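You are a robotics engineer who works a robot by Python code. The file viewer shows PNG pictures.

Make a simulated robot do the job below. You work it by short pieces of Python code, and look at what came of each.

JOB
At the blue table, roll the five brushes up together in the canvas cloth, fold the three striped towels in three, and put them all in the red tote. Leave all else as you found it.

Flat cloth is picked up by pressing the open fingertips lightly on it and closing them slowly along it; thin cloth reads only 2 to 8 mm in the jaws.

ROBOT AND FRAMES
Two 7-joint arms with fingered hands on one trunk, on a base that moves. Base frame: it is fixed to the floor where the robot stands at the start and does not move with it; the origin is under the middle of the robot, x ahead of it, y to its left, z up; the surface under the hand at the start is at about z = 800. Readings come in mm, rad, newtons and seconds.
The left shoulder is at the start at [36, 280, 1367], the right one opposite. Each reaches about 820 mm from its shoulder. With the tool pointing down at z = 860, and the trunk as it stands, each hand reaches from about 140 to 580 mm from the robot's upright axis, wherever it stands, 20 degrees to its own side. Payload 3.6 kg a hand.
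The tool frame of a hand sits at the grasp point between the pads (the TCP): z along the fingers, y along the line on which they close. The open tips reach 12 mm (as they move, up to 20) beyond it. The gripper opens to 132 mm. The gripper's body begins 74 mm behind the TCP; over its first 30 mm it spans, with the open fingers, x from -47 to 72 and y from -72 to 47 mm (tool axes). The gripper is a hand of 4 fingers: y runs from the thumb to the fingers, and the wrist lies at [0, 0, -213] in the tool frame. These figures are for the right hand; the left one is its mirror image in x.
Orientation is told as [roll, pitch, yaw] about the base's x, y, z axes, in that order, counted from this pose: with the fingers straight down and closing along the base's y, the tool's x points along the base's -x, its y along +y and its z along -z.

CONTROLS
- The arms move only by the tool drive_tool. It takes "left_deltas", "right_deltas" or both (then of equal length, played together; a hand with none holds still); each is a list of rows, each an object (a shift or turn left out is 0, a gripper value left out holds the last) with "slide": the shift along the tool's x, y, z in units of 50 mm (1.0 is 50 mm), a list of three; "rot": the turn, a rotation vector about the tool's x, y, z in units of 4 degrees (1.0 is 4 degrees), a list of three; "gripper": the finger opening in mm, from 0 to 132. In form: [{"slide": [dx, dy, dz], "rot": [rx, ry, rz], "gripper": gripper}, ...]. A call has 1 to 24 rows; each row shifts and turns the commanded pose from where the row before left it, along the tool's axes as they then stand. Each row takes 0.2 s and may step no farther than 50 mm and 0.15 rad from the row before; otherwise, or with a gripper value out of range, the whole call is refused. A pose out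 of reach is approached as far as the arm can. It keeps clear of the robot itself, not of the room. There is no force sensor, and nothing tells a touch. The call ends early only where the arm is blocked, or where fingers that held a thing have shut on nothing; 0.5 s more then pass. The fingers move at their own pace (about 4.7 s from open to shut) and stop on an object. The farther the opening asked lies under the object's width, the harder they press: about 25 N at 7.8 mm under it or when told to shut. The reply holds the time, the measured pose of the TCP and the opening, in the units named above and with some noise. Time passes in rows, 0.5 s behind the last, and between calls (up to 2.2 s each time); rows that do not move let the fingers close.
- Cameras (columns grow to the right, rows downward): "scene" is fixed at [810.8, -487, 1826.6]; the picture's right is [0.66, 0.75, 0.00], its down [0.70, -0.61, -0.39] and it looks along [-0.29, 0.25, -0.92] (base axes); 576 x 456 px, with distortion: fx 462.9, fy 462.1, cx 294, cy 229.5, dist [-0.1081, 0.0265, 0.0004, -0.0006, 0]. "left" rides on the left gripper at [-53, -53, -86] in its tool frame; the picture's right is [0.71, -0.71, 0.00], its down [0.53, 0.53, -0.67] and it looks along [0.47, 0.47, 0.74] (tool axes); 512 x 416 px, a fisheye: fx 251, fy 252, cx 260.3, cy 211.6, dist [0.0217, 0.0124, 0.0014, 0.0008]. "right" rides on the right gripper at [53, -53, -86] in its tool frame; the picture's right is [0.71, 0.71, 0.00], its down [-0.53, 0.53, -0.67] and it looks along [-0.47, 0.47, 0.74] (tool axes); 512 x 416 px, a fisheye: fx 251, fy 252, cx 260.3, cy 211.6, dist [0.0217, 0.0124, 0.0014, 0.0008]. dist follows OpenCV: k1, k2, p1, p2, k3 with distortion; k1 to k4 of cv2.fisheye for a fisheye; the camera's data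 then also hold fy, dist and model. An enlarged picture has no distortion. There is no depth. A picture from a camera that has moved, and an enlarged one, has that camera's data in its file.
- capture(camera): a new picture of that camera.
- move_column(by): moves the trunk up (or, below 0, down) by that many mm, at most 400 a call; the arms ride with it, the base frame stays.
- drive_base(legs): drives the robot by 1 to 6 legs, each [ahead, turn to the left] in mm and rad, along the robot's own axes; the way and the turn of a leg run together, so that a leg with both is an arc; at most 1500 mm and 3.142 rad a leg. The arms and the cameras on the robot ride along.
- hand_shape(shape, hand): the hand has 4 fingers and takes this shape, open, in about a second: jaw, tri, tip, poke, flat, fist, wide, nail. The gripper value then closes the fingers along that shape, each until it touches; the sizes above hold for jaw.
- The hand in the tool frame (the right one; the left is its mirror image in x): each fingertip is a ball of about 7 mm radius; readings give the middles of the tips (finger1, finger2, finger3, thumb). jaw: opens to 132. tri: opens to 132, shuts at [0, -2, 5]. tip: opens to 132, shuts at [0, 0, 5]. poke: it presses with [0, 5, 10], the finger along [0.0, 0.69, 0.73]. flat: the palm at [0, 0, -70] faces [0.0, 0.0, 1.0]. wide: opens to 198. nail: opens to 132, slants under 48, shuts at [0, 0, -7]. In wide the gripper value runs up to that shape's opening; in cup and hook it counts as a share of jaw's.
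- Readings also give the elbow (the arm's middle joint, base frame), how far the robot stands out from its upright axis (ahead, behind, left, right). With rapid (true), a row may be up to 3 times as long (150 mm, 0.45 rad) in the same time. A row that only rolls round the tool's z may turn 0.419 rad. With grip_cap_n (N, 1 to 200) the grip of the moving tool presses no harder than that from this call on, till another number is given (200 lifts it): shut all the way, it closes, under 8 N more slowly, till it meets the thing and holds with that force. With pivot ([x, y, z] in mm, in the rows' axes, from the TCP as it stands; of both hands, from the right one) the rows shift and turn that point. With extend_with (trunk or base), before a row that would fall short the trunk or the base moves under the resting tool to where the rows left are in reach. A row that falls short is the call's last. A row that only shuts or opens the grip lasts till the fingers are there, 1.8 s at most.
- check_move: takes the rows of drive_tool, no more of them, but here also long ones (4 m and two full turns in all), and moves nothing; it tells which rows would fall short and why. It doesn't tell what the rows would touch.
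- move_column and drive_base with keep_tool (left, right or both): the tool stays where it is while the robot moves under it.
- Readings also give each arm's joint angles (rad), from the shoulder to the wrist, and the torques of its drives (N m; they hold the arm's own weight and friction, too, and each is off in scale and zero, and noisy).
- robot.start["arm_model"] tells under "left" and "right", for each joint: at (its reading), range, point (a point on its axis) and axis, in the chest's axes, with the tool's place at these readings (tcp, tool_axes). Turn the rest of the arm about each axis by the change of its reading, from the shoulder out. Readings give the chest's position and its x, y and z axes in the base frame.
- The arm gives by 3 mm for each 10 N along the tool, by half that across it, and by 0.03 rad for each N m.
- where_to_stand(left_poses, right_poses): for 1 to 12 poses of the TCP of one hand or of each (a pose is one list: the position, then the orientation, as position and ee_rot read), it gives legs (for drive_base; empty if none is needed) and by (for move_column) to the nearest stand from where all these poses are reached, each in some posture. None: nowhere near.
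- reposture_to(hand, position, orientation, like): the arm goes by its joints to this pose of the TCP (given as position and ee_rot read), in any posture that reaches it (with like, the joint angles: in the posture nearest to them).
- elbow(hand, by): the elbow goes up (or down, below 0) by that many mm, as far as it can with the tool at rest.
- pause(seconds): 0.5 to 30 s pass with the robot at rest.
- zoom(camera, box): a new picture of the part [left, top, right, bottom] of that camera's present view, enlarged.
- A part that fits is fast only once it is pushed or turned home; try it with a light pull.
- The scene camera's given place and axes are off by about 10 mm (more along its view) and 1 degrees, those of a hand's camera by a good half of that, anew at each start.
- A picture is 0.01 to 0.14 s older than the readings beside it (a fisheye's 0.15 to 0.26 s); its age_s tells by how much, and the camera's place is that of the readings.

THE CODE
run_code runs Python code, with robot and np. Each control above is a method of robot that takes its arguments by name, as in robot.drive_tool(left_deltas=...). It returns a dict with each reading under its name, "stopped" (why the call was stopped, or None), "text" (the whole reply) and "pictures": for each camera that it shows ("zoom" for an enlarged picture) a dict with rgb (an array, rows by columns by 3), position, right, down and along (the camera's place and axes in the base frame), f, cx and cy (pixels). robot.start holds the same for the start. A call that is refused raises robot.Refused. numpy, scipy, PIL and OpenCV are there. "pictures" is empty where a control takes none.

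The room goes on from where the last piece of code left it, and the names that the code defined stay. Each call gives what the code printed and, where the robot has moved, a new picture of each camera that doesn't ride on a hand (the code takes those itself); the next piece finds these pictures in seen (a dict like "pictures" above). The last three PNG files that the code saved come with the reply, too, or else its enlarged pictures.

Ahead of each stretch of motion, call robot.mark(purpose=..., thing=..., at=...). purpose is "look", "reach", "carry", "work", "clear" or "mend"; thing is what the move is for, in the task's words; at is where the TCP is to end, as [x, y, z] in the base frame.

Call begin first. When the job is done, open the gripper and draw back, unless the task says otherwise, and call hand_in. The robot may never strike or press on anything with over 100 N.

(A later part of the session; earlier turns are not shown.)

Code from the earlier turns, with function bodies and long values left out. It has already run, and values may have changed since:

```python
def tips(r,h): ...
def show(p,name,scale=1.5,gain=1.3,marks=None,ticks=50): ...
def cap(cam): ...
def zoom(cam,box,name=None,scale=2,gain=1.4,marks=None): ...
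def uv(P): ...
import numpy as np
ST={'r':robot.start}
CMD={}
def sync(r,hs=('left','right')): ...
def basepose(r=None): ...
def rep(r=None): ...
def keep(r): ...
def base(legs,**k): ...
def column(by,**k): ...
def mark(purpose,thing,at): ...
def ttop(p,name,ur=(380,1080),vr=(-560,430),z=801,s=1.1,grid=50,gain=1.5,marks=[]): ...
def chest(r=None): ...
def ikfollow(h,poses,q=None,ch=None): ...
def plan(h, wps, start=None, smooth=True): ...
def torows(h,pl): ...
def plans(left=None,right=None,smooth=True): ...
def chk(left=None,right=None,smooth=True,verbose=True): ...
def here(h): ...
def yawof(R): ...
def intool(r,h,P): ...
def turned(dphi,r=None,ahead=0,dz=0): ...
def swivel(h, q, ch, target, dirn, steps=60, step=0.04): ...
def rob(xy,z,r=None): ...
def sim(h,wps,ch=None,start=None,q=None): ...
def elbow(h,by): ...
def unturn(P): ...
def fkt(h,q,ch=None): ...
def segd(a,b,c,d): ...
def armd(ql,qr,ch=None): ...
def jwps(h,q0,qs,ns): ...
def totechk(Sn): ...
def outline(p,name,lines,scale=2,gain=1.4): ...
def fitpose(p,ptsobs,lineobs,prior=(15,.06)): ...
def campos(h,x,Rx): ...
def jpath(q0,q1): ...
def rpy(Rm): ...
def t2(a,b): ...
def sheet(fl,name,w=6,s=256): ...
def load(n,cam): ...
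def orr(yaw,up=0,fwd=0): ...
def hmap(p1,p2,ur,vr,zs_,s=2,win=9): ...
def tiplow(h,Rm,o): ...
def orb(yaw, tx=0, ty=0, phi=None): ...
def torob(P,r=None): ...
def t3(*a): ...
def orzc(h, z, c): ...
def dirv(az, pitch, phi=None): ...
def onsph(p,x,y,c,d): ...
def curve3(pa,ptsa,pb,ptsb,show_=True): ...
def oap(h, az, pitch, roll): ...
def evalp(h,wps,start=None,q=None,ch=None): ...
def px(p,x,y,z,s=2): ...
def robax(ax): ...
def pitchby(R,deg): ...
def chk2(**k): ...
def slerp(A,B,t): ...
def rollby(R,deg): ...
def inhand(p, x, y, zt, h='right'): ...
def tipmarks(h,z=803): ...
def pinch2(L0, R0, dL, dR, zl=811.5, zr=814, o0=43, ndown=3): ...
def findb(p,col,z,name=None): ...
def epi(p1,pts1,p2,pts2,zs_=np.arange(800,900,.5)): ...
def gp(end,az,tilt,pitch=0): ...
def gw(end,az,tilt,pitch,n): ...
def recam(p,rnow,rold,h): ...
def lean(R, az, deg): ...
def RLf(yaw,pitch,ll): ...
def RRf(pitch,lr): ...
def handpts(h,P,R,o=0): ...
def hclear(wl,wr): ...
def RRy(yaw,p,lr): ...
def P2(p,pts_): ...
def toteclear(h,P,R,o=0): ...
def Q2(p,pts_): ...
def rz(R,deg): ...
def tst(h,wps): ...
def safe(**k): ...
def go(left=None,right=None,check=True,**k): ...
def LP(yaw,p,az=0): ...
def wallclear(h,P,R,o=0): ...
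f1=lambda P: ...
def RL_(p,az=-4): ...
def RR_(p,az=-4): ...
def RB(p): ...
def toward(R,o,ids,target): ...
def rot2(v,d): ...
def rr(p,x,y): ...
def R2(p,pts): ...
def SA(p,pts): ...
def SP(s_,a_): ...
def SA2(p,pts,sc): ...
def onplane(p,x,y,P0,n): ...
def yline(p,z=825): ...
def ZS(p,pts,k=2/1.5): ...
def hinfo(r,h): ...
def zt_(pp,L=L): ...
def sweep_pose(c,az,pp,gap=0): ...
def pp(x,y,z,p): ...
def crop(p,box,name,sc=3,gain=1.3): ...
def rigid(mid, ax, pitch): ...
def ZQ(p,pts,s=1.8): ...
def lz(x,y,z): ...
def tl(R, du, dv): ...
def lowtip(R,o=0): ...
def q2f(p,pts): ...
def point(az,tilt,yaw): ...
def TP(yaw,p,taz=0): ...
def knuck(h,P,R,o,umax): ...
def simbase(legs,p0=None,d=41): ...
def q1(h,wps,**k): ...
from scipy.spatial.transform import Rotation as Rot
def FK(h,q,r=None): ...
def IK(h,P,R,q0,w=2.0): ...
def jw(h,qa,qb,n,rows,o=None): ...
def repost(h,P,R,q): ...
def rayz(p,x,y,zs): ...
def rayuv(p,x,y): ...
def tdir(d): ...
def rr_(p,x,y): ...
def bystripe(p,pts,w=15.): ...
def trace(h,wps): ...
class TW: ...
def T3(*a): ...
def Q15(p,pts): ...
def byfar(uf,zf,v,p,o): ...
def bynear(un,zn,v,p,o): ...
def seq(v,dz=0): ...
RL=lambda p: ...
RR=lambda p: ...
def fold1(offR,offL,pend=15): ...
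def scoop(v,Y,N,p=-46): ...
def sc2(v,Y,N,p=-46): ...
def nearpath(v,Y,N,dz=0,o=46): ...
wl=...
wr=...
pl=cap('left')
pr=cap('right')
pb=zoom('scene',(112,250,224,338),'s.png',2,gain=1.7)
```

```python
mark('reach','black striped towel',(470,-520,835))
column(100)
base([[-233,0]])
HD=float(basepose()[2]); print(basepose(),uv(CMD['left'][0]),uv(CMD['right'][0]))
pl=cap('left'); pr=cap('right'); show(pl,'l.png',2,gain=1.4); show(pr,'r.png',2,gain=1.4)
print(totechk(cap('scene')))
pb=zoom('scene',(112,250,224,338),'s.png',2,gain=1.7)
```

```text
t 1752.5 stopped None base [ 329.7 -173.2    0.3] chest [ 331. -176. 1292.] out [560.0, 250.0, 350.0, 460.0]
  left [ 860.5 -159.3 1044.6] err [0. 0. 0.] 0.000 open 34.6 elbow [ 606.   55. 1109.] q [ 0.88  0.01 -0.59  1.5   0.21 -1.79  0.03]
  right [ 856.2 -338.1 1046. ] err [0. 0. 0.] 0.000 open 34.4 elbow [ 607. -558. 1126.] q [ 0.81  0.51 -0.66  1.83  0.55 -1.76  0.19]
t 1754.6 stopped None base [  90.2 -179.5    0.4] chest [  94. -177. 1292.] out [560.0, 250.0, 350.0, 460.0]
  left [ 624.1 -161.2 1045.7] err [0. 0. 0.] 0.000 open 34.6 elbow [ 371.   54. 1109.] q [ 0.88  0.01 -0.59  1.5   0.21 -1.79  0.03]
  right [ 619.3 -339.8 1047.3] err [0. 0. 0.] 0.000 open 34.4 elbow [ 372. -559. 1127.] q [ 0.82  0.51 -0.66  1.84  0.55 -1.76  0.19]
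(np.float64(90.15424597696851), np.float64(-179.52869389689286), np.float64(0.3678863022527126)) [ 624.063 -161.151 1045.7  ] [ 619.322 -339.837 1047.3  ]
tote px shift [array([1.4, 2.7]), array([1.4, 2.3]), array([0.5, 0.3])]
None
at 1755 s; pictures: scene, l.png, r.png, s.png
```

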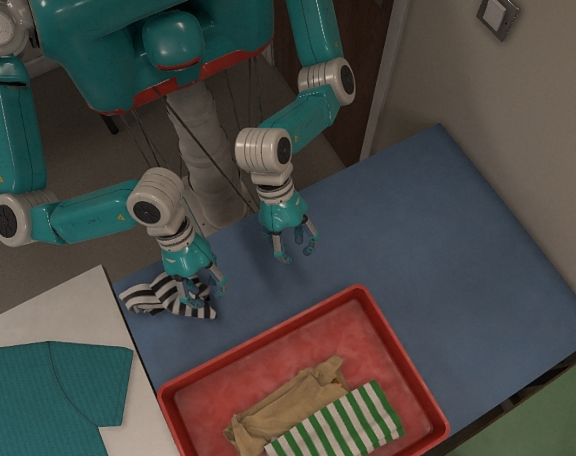

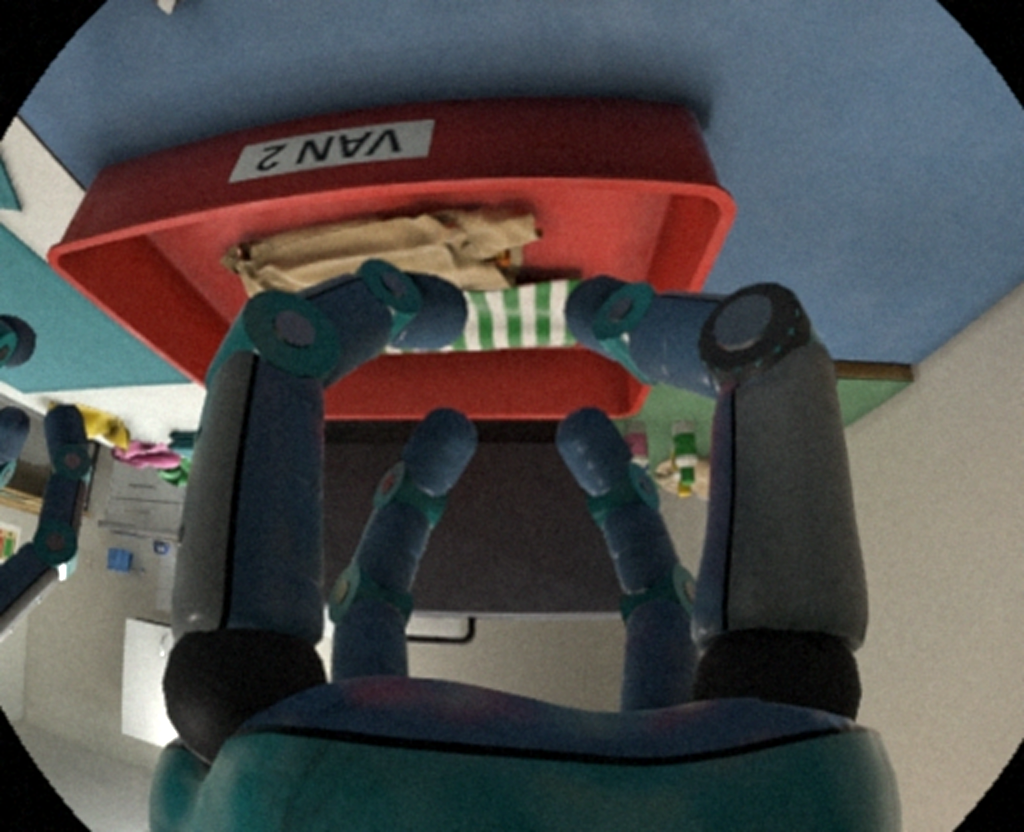

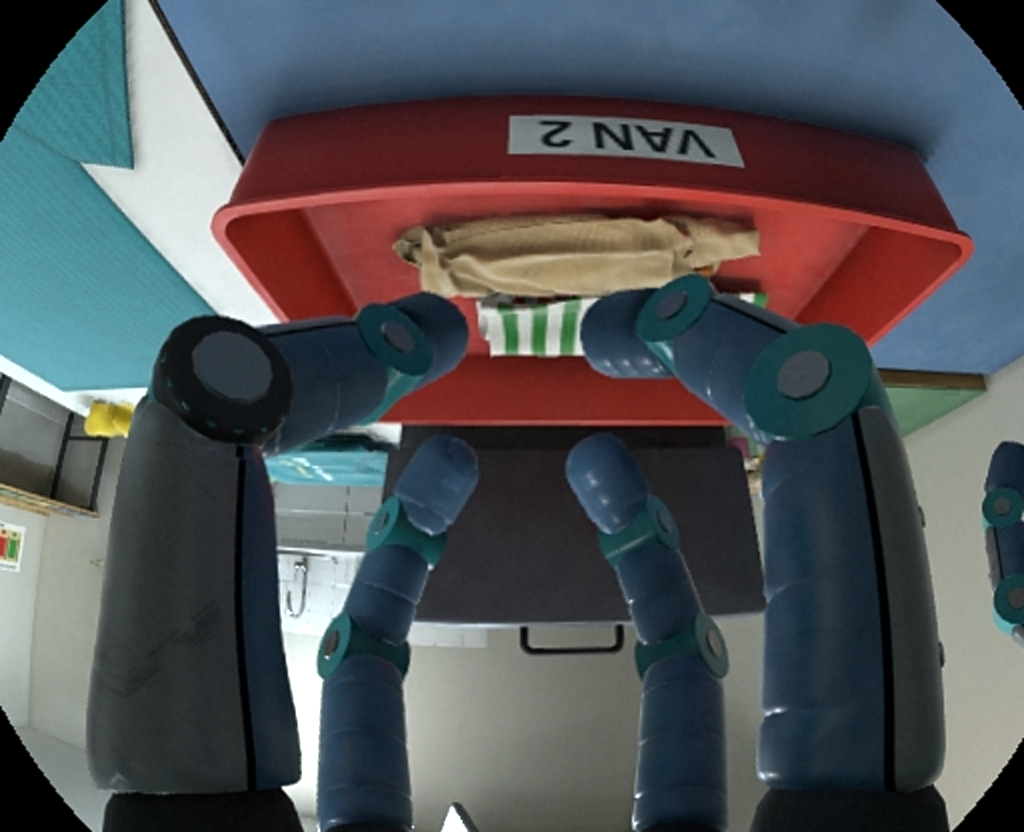

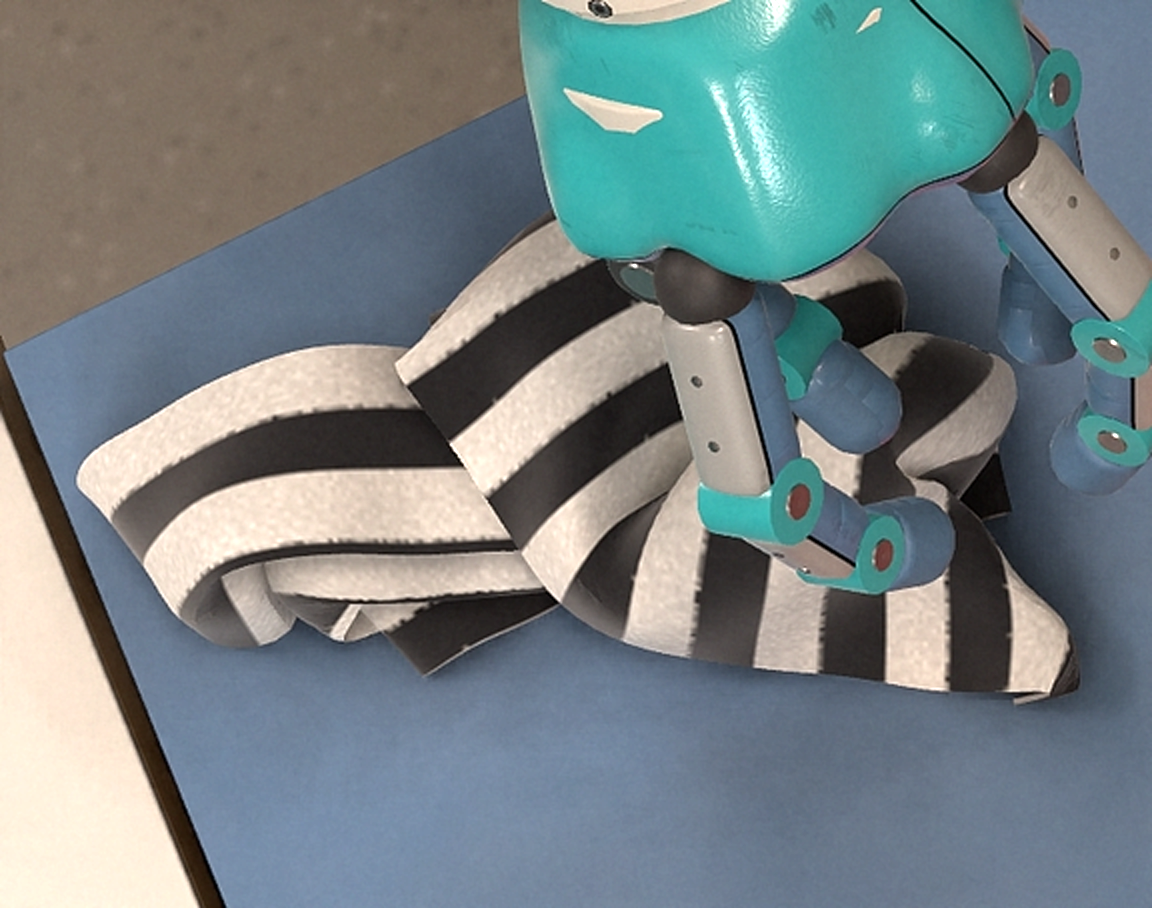

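```python
Ra=CMD['right'][1]; Rb=TP(135,-42,85)
print(np.degrees(Rot.from_matrix(Ra.T@Rb).magnitude()))
wr=[((545,-480,1010),slerp(Ra,Rb,.5),8),((478,-590,935),Rb,8)]
trace('right',wr); tst('right',wr)
trace('right',wr+[((478,-525,838),TP(135,-55,85),6)])
```

```text
111.46819136127073
right (545, -480, 1010) q [ 0.45  0.6  -0.09  1.83  0.96 -1.91  0.55] elb [ 279. -620. 1076.]
right (478, -590, 935) q [ 0.18  0.56  0.36  1.47  1.23 -1.91  0.8 ] elb [ 199. -632. 1045.]
vmax -570 err 0.0
right q [ 0.18  0.56  0.36  1.47  1.23 -1.91  0.8 ] elbow vmax -570 zmin 1045 rob [ 105. -453. 1045.] err 0.0 ['every row is in reach']
right (545, -480, 1010) q [ 0.45  0.6  -0.09  1.83  0.96 -1.91  0.55] elb [ 279. -620. 1076.]
right (478, -590, 935) q [ 0.18  0.56  0.36  1.47  1.23 -1.91  0.8 ] elb [ 198. -632. 1045.]
right (478, -525, 838) q [ 0.18  0.4   0.32  1.15  1.24 -1.74  0.52] elb [ 203. -586. 1020.]
vmax -570 err 0.0
at 1755 s; pictures: scene
```

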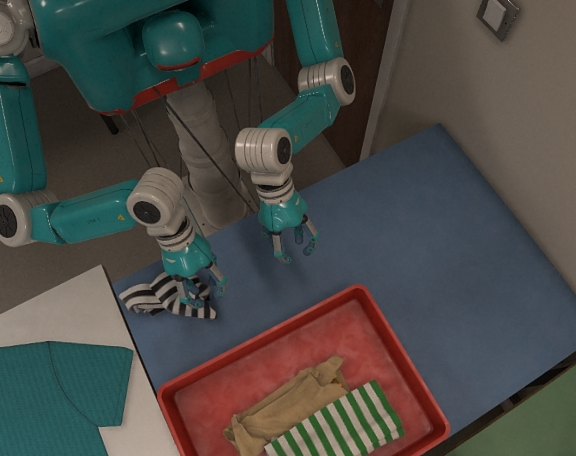

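```python
wr=[((545,-480,1010),slerp(Ra,Rb,.5),8,36),((478,-590,935),Rb,8,36)]
go(right=wr)
pr=cap('right'); show(pr,'r.png',2,gain=1.4)
pb=zoom('scene',(100,250,212,338),'s.png',2,gain=1.7)
```

```text
t 1758.2 stopped None base [  90.2 -179.5    0.4] chest [  95. -177. 1292.] out [560.0, 250.0, 350.0, 610.0]
  left [ 624.6 -161.  1045.3] err [ 0.5  0.1 -0.4] 0.000 open 34.6 elbow [ 371.   54. 1109.] q [ 0.88  0.01 -0.59  1.5   0.21 -1.79  0.03]
  right [ 478.4 -589.5  934.9] err [ 0.4  0.5 -0.1] 0.004 open 36.2 elbow [ 180. -679. 1079.] q [ 0.12  0.78  0.12  1.48  1.5  -1.68  0.86]
at 1758 s; pictures: scene, r.png, s.png
```

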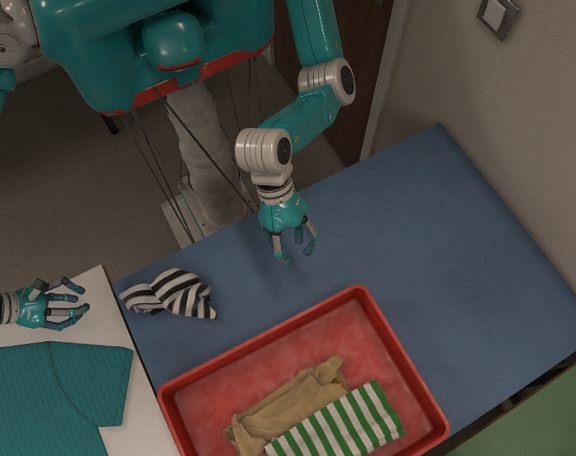

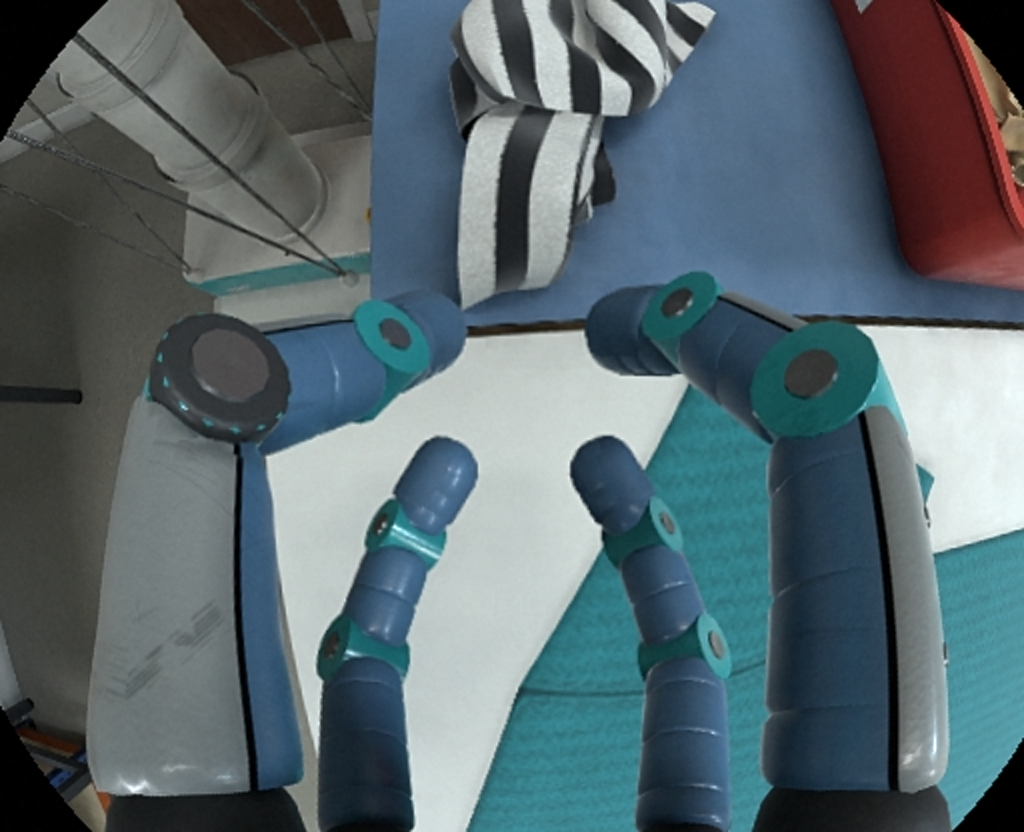

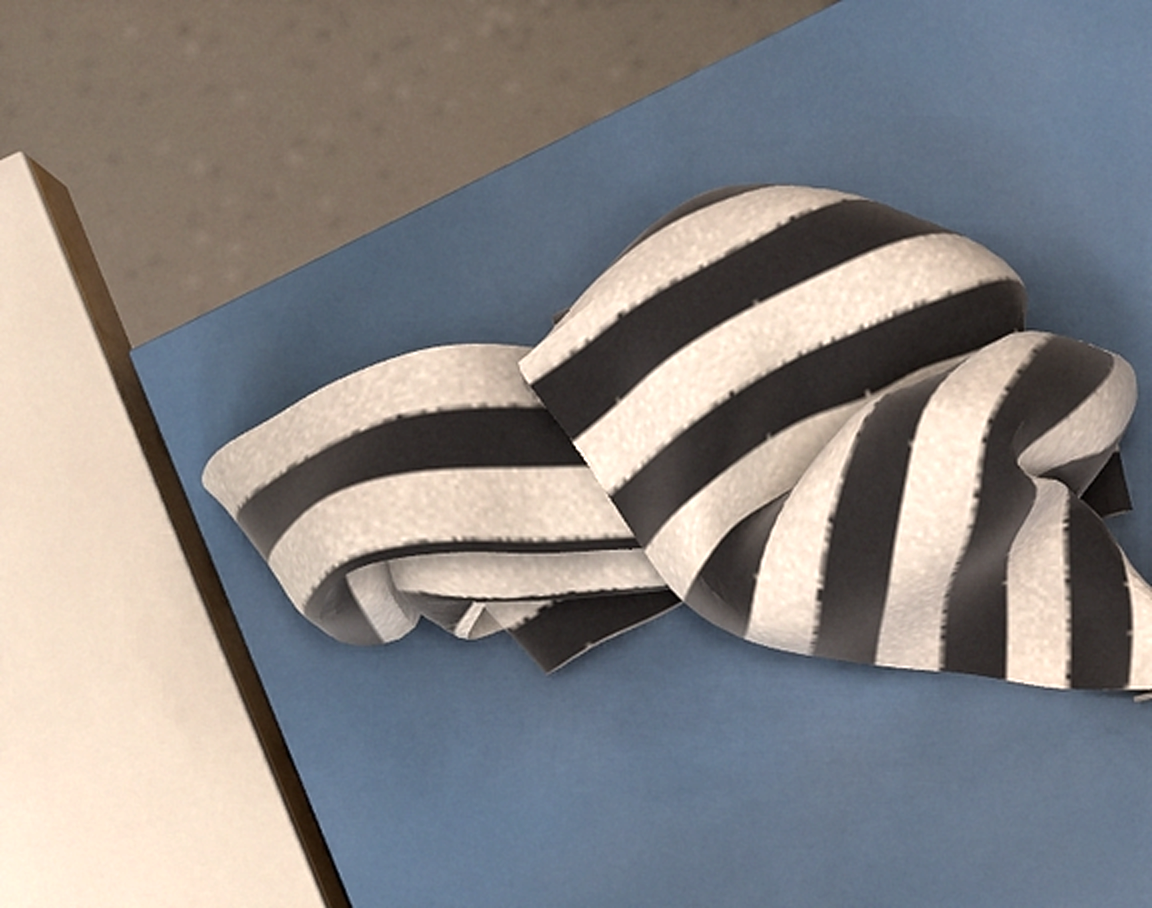

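```python
b=zoom('right',(205,35,325,165),'r.png',2,gain=1.5)
pb2=zoom('scene',(112,275,172,325),'s.png',2,gain=1.7)
```

```text
at 1758 s; pictures: r.png, s.png
```

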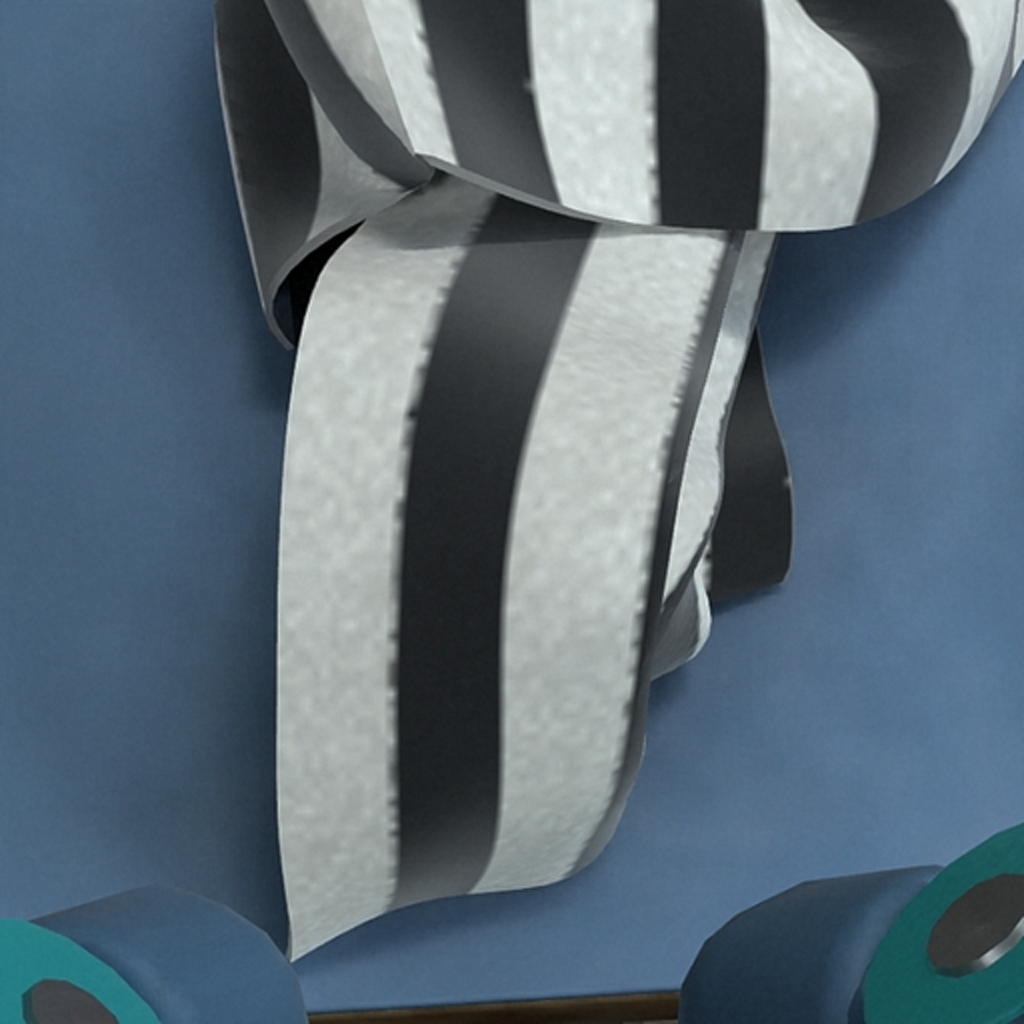

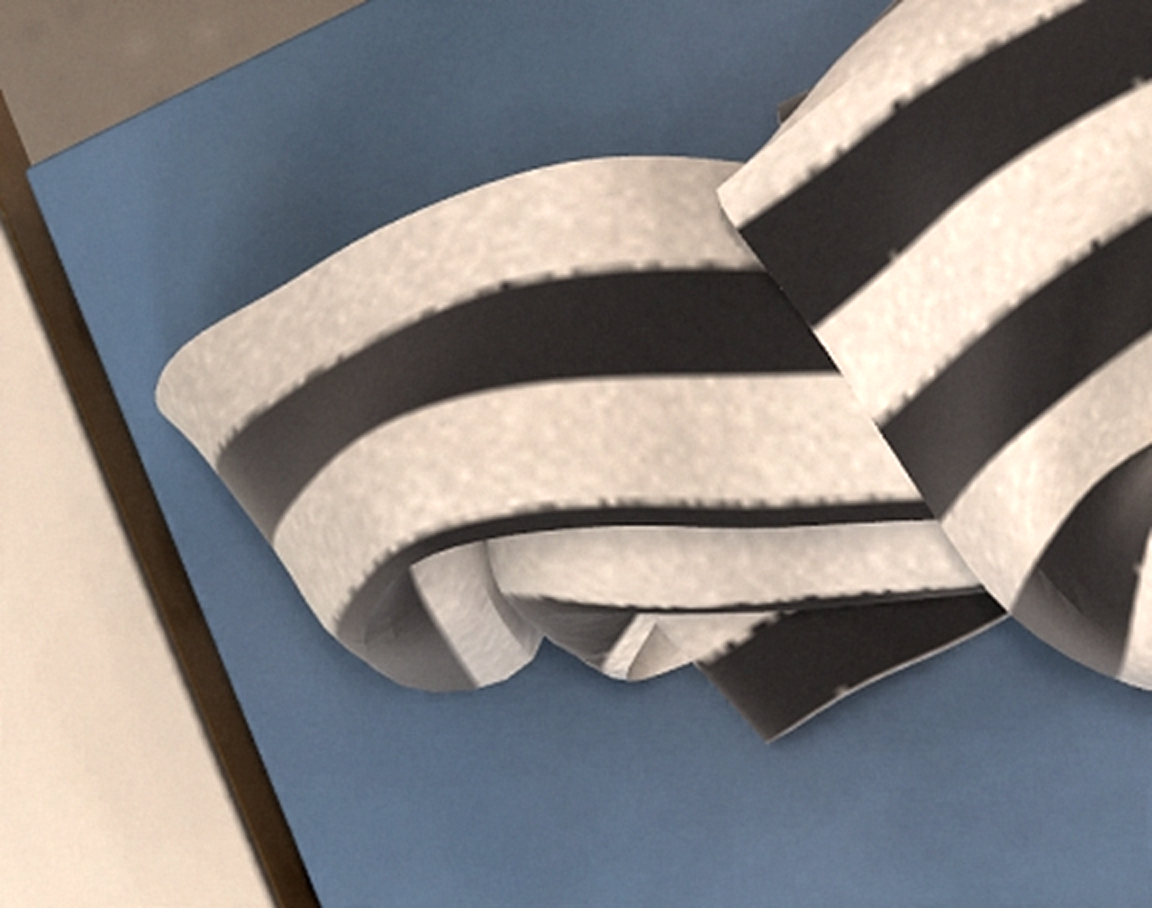

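```python
b=zoom('right',(285,0,375,75),'r.png',2,gain=1.6)
pb2=zoom('scene',(176,280,226,325),'s.png',2,gain=1.9)
b2=zoom('right',(205,0,295,80),'r2.png',2,gain=1.8)
```

```text
at 1758 s; pictures: r.png, s.png, r2.png
```

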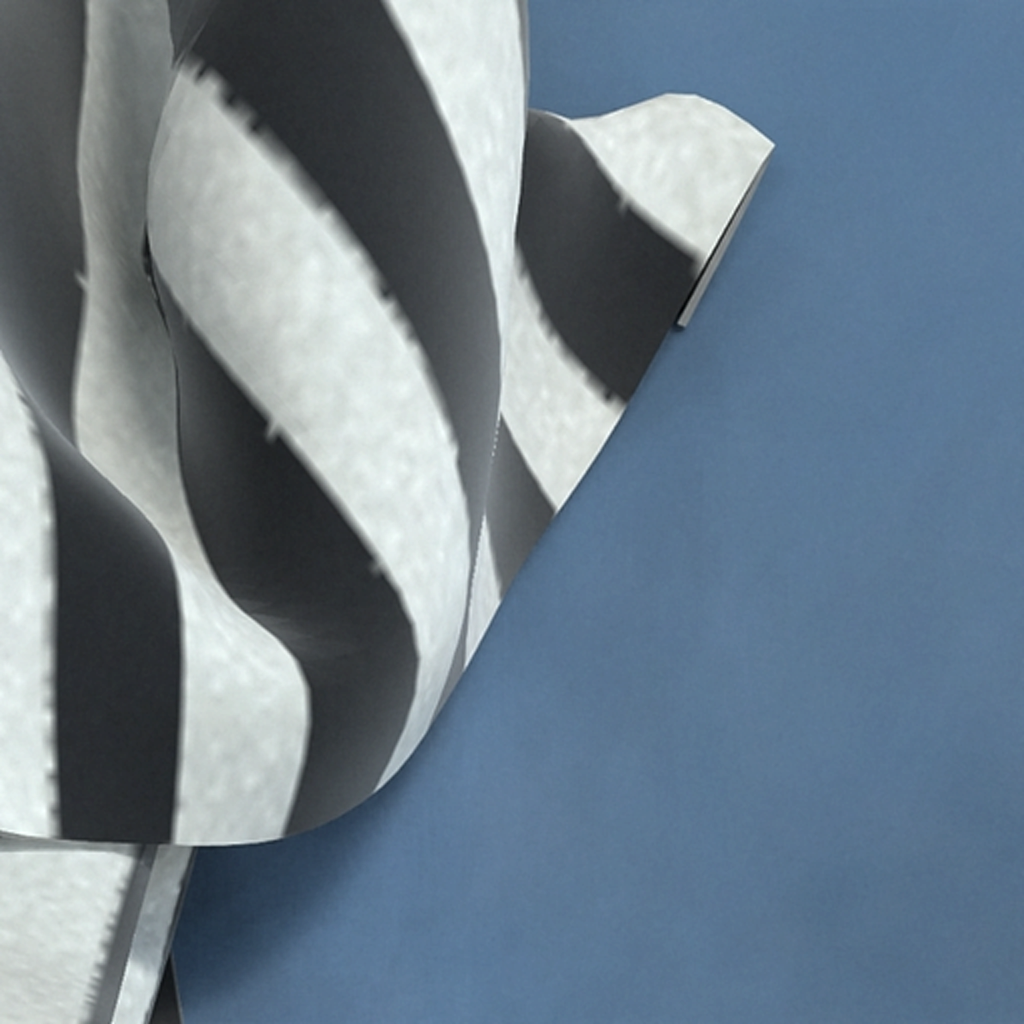

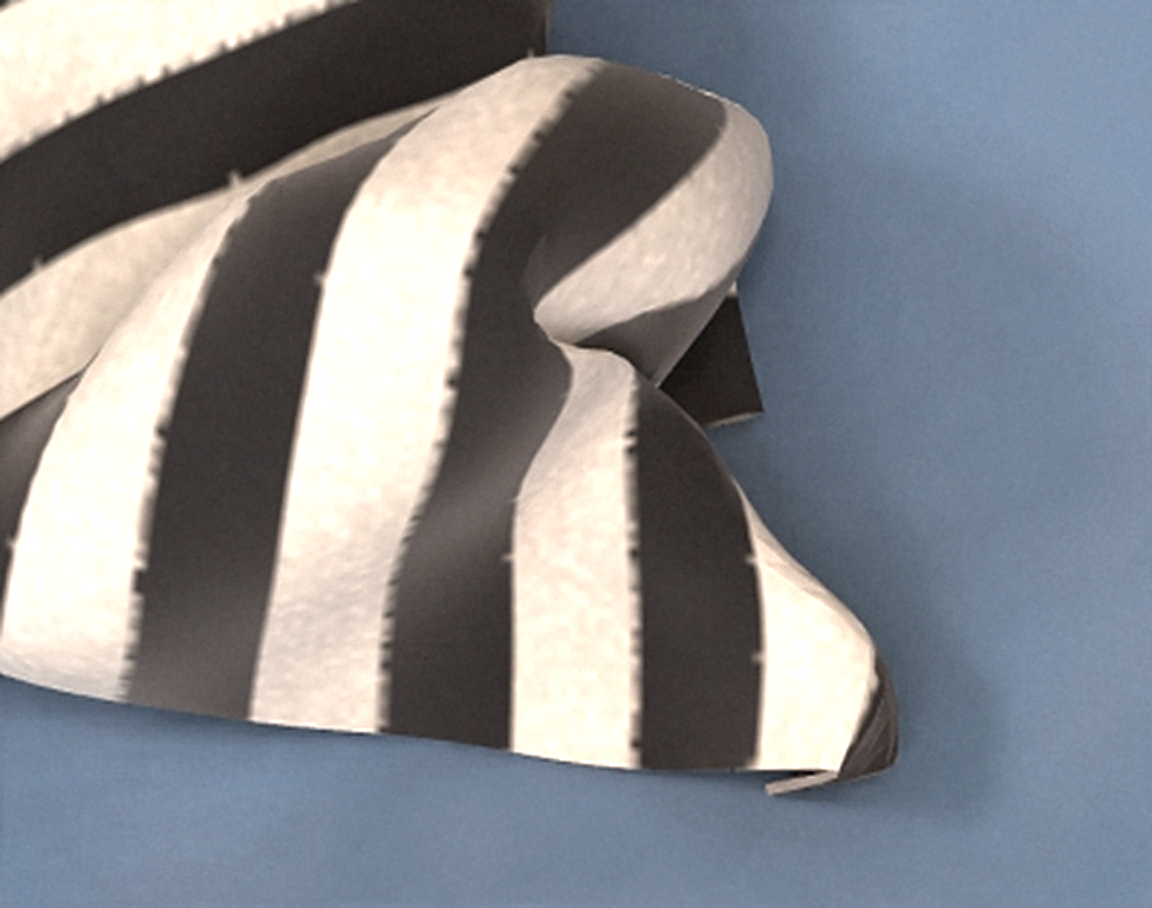

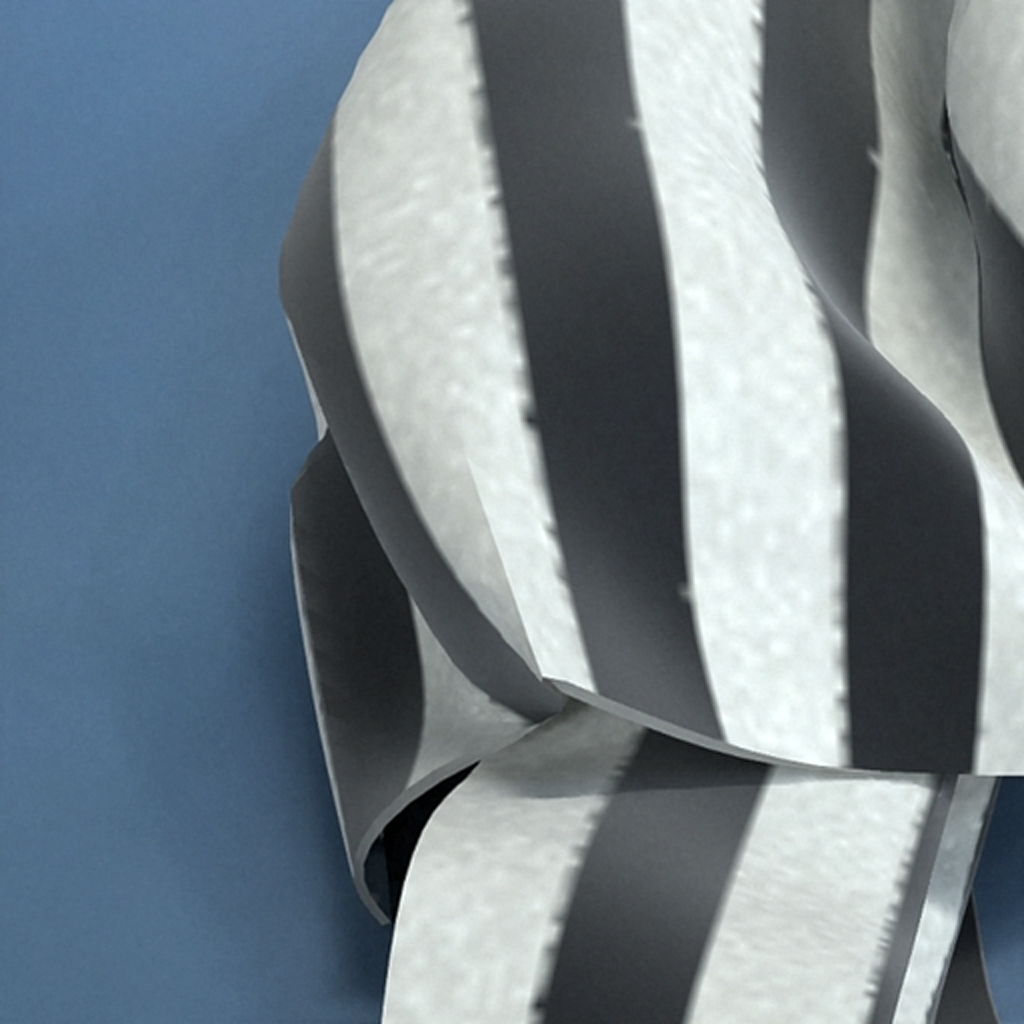

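```python
for s_,r_ in (((838,775),(773,145)),((757,768),(697,265)),((640,767),(628,405)),((512,750),(555,515)),((385,732),(503,598)),((252,720),(468,655)),((768,792),(682,325))):
    t3((pb2,*s_),(b,*r_))
print('inside'); t3((pb2,757,660),(b,622,205)); t3((pb2,752,560),(b,560,120)); t3((pb2,633,555),(b,520,265)); t3((pb2,875,650),(b,690,95))
print('mid edge')
for s_,r_ in (((522,370),(543,680)),((531,386),(595,692)),((573,443),(725,745)),((610,497),(848,770)),((645,552),(975,773))):
    t3((pb,*s_),(b2,*r_))
print('K3',Q2(pb2,[(762,410,803),(738,290,803),(710,428,803)]))
print('white table',); t3((pb,130,352),(pr,372,322))
```

```text
uv [ 611. -361.  814.] rob [ 520. -185.  814.] [1.6, 1.6]
uv [ 605. -369.  808.] rob [ 513. -193.  808.] [1.4, 1.4]
uv [ 597. -381.  803.] rob [ 505. -205.  803.] [1.7, 1.7]
uv [ 587. -393.  801.] rob [ 496. -217.  801.] [1.4, 1.4]
uv [ 579. -405.  803.] rob [ 487. -228.  803.] [1.3, 1.3]
uv [ 572. -416.  809.] rob [ 480. -240.  809.] [0.8, 0.8]
uv [ 606. -369.  801.] rob [ 514. -193.  801.] [1.6, 1.6]
inside
uv [ 594. -363.  811.] rob [ 503. -187.  811.] [1.5, 1.5]
uv [ 585. -359.  816.] rob [ 493. -182.  816.] [1.1, 1.1]
uv [ 578. -372.  813.] rob [ 487. -195.  813.] [3.0, 3.0]
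uv [ 601. -352.  813.] rob [ 510. -176.  813.] [2.9, 2.9]
mid edge
uv [ 484. -454.  850.] rob [ 392. -277.  850.] [0.5, 0.5]
uv [ 488. -454.  848.] rob [ 396. -277.  848.] [0.0, 0.0]
uv [ 501. -453.  838.] rob [ 409. -276.  838.] [0.2, 0.2]
uv [ 514. -451.  831.] rob [ 422. -274.  831.] [0.4, 0.4]
uv [ 528. -450.  827.] rob [ 436. -273.  827.] [0.4, 0.4]
K3 [(564, -350), (550, -347), (563, -357)]
white table
uv [ 418. -538.  811.] rob [ 325. -361.  811.] [2.4, 2.4]
at 1758 s; pictures: none, as the robot has not moved
```

```python
Ra=CMD['right'][1]; Rb=TP(280,0,0)
print(np.degrees(Rot.from_matrix(Ra.T@Rb).magnitude()))
wr=[((545,-470,940),slerp(Ra,Rb,.55),6,40),((592,-363,868),Rb,7,40)]
trace('right',wr+[((592,-363,814),Rb,4)])
print(hclear([(uv(CMD['left'][0]),CMD['left'][1])]*2,[(a[0],a[1]) for a in wr]))
mark('reach','black striped towel',(592,-363,814))
go(right=wr)
pr=cap('right'); show(pr,'r.png',2,gain=1.5,marks=tipmarks('right',806))
```

```text
72.09987950060022
right (545, -470, 940) q [ 0.5   0.68 -0.33  1.56  1.15 -1.72  0.75] elb [ 290. -633. 1094.]
right (592, -363, 868) q [ 0.75  0.41 -0.75  1.26  0.8  -1.58  0.53] elb [ 359. -534. 1099.]
right (592, -363, 814) q [ 0.73  0.35 -0.79  1.08  0.76 -1.43  0.47] elb [ 354. -516. 1087.]
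vmax -516 err 0.0
[212, 103]
t 1761.2 stopped None base [  90.2 -179.5    0.4] chest [  96. -177. 1292.] out [560.0, 250.0, 350.0, 440.0]
  left [ 625.1 -161.2 1045.4] err [ 1.  -0.1 -0.3] 0.000 open 34.6 elbow [ 371.   54. 1109.] q [ 0.88  0.01 -0.59  1.5   0.21 -1.79  0.03]
  right [ 593.5 -363.1  868.2] err [ 1.5 -0.1  0.2] 0.003 open 39.8 elbow [ 360. -533. 1099.] q [ 0.76  0.41 -0.74  1.26  0.8  -1.59  0.53]
at 1761 s; pictures: scene, r.png
```

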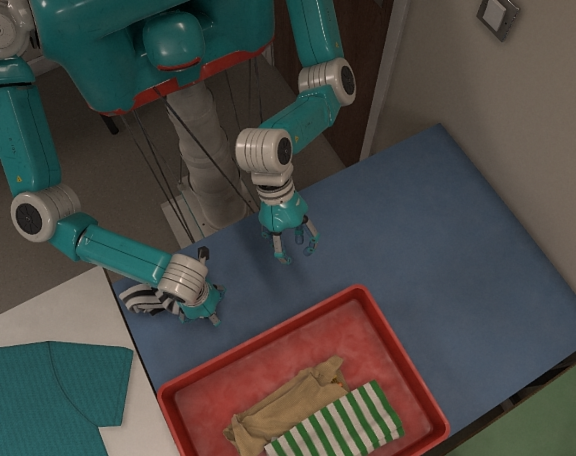

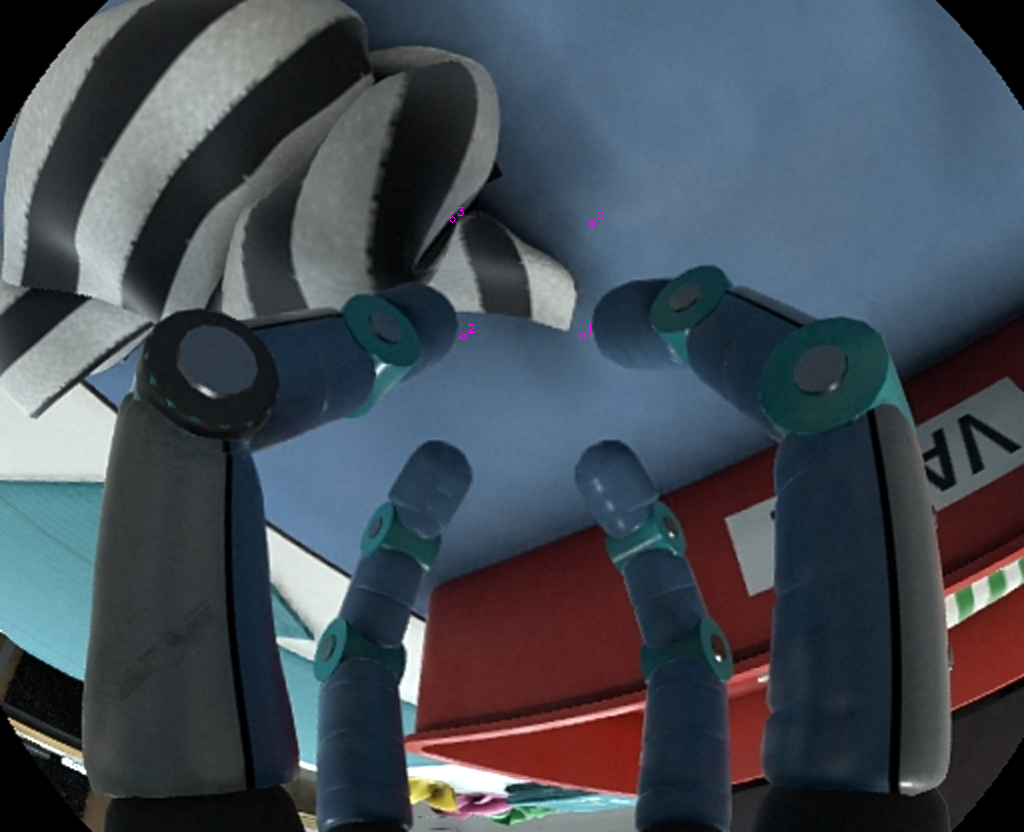

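```python
go(right=[((591,-363,830),None,3),((591,-363,814),None,3)])
pr0=cap('right'); show(pr0,'r0.png',2,gain=1.6)
go(right=[(None,None,1,0)],grip_cap_n=14)
pr=cap('right'); show(pr,'r.png',2,gain=1.6)
pb=zoom('scene',(150,260,250,340),'s.png',2,gain=1.7)
```

```text
t 1762.7 stopped None base [  90.2 -179.5    0.4] chest [  95. -177. 1292.] out [560.0, 250.0, 350.0, 420.0]
  left [ 624.  -160.8 1045.7] err [-0.1  0.4  0. ] 0.000 open 34.6 elbow [ 371.   54. 1109.] q [ 0.88  0.01 -0.59  1.5   0.21 -1.79  0.03]
  right [ 591.6 -362.9  817.8] err [0.6 0.1 3.8] 0.007 open 40.5 elbow [ 354. -517. 1088.] q [ 0.73  0.35 -0.77  1.1   0.76 -1.46  0.47]
t 1765.8 stopped None base [  90.2 -179.5    0.4] chest [  95. -177. 1292.] out [560.0, 250.0, 350.0, 420.0]
  left [ 624.3 -160.7 1045.7] err [0.2 0.5 0. ] 0.000 open 34.6 elbow [ 371.   54. 1109.] q [ 0.88  0.01 -0.59  1.5   0.21 -1.79  0.03]
  right [ 593.  -362.2  817.6] err [2.  0.8 3.6] 0.004 open 0.5 elbow [ 353. -517. 1087.] q [ 0.73  0.35 -0.77  1.1   0.76 -1.45  0.47]
at 1766 s; pictures: scene, r0.png, r.png, s.png
```

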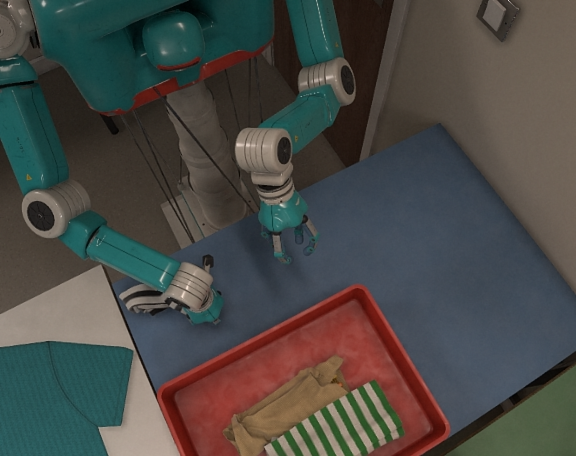

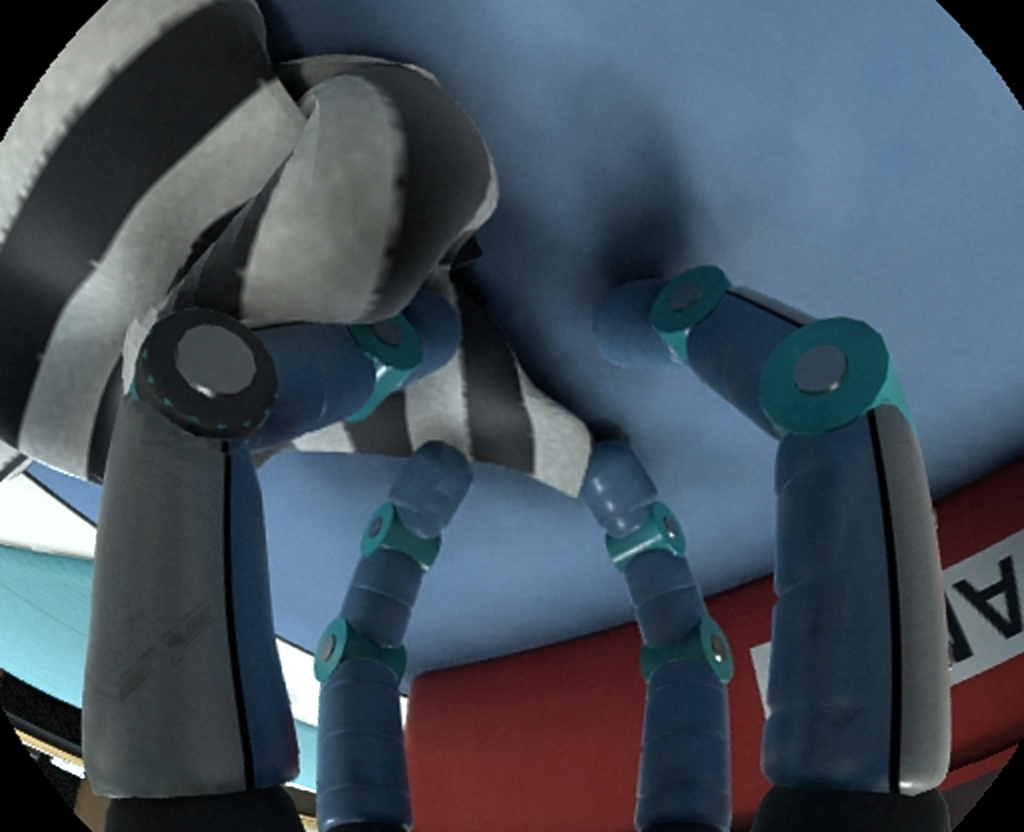

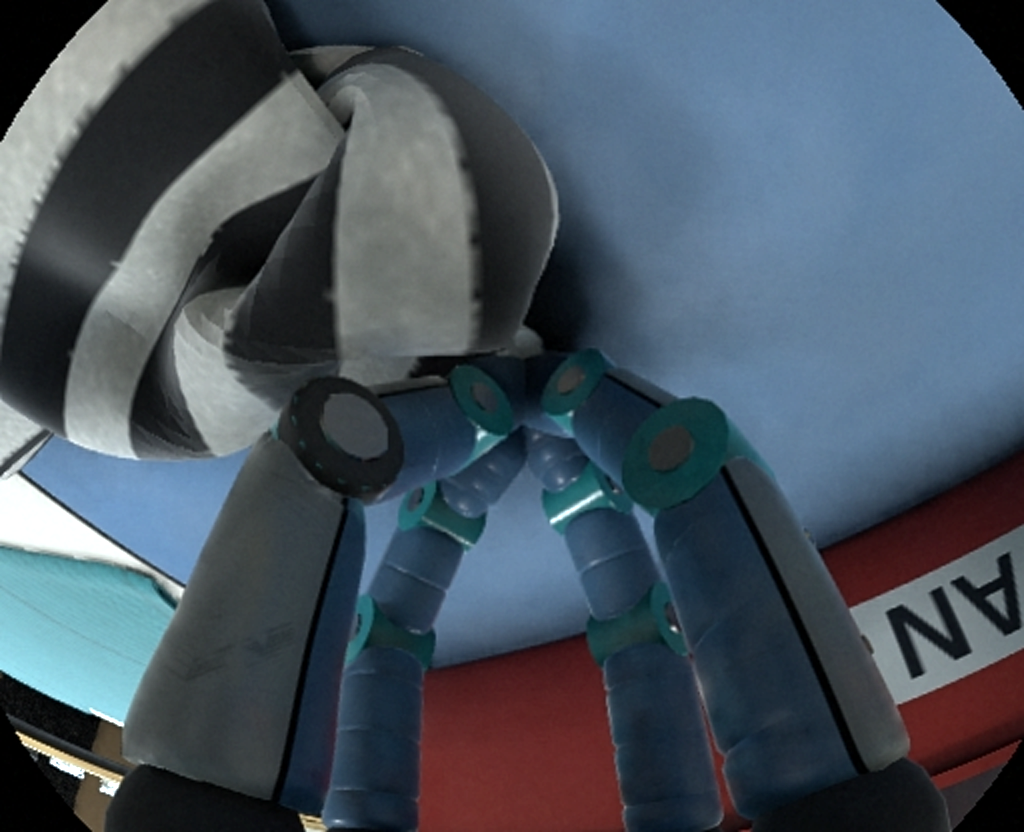

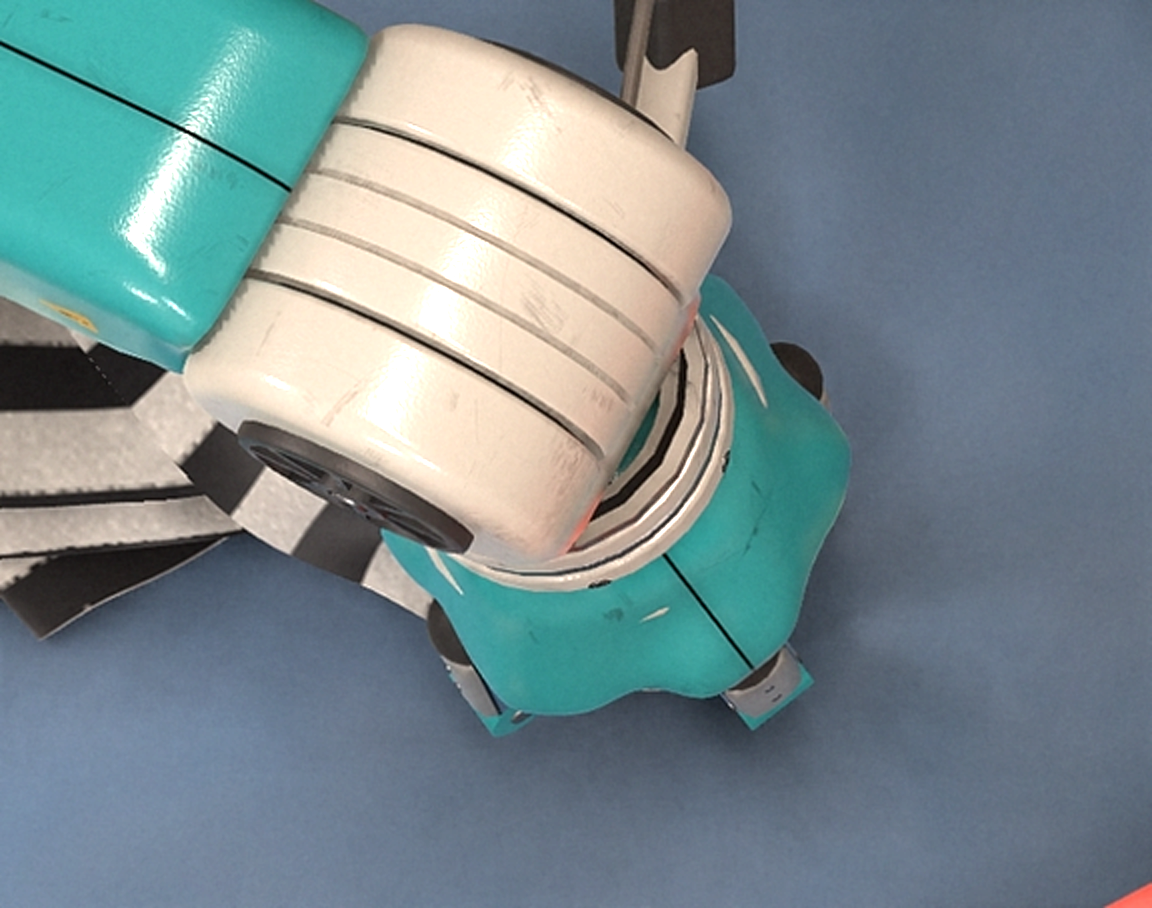

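```python
mark('carry','black striped towel',(585,-250,1228))
go(right=[((591,-363,856),None,4)])
pr=cap('right'); show(pr,'r.png',2,gain=1.6)
pb=zoom('scene',(150,260,250,340),'s.png',2,gain=1.7)
```

```text
t 1767.2 stopped None base [  90.2 -179.5    0.4] chest [  96. -177. 1292.] out [560.0, 250.0, 350.0, 430.0]
  left [ 624.9 -161.1 1045.2] err [ 0.8  0.1 -0.5] 0.000 open 34.6 elbow [ 371.   54. 1109.] q [ 0.88  0.01 -0.59  1.5   0.21 -1.79  0.03]
  right [ 591.6 -362.7  856. ] err [0.6 0.3 0. ] 0.003 open 0.4 elbow [ 356. -531. 1094.] q [ 0.74  0.4  -0.74  1.24  0.78 -1.56  0.52]
at 1767 s; pictures: scene, r.png, s.png
```

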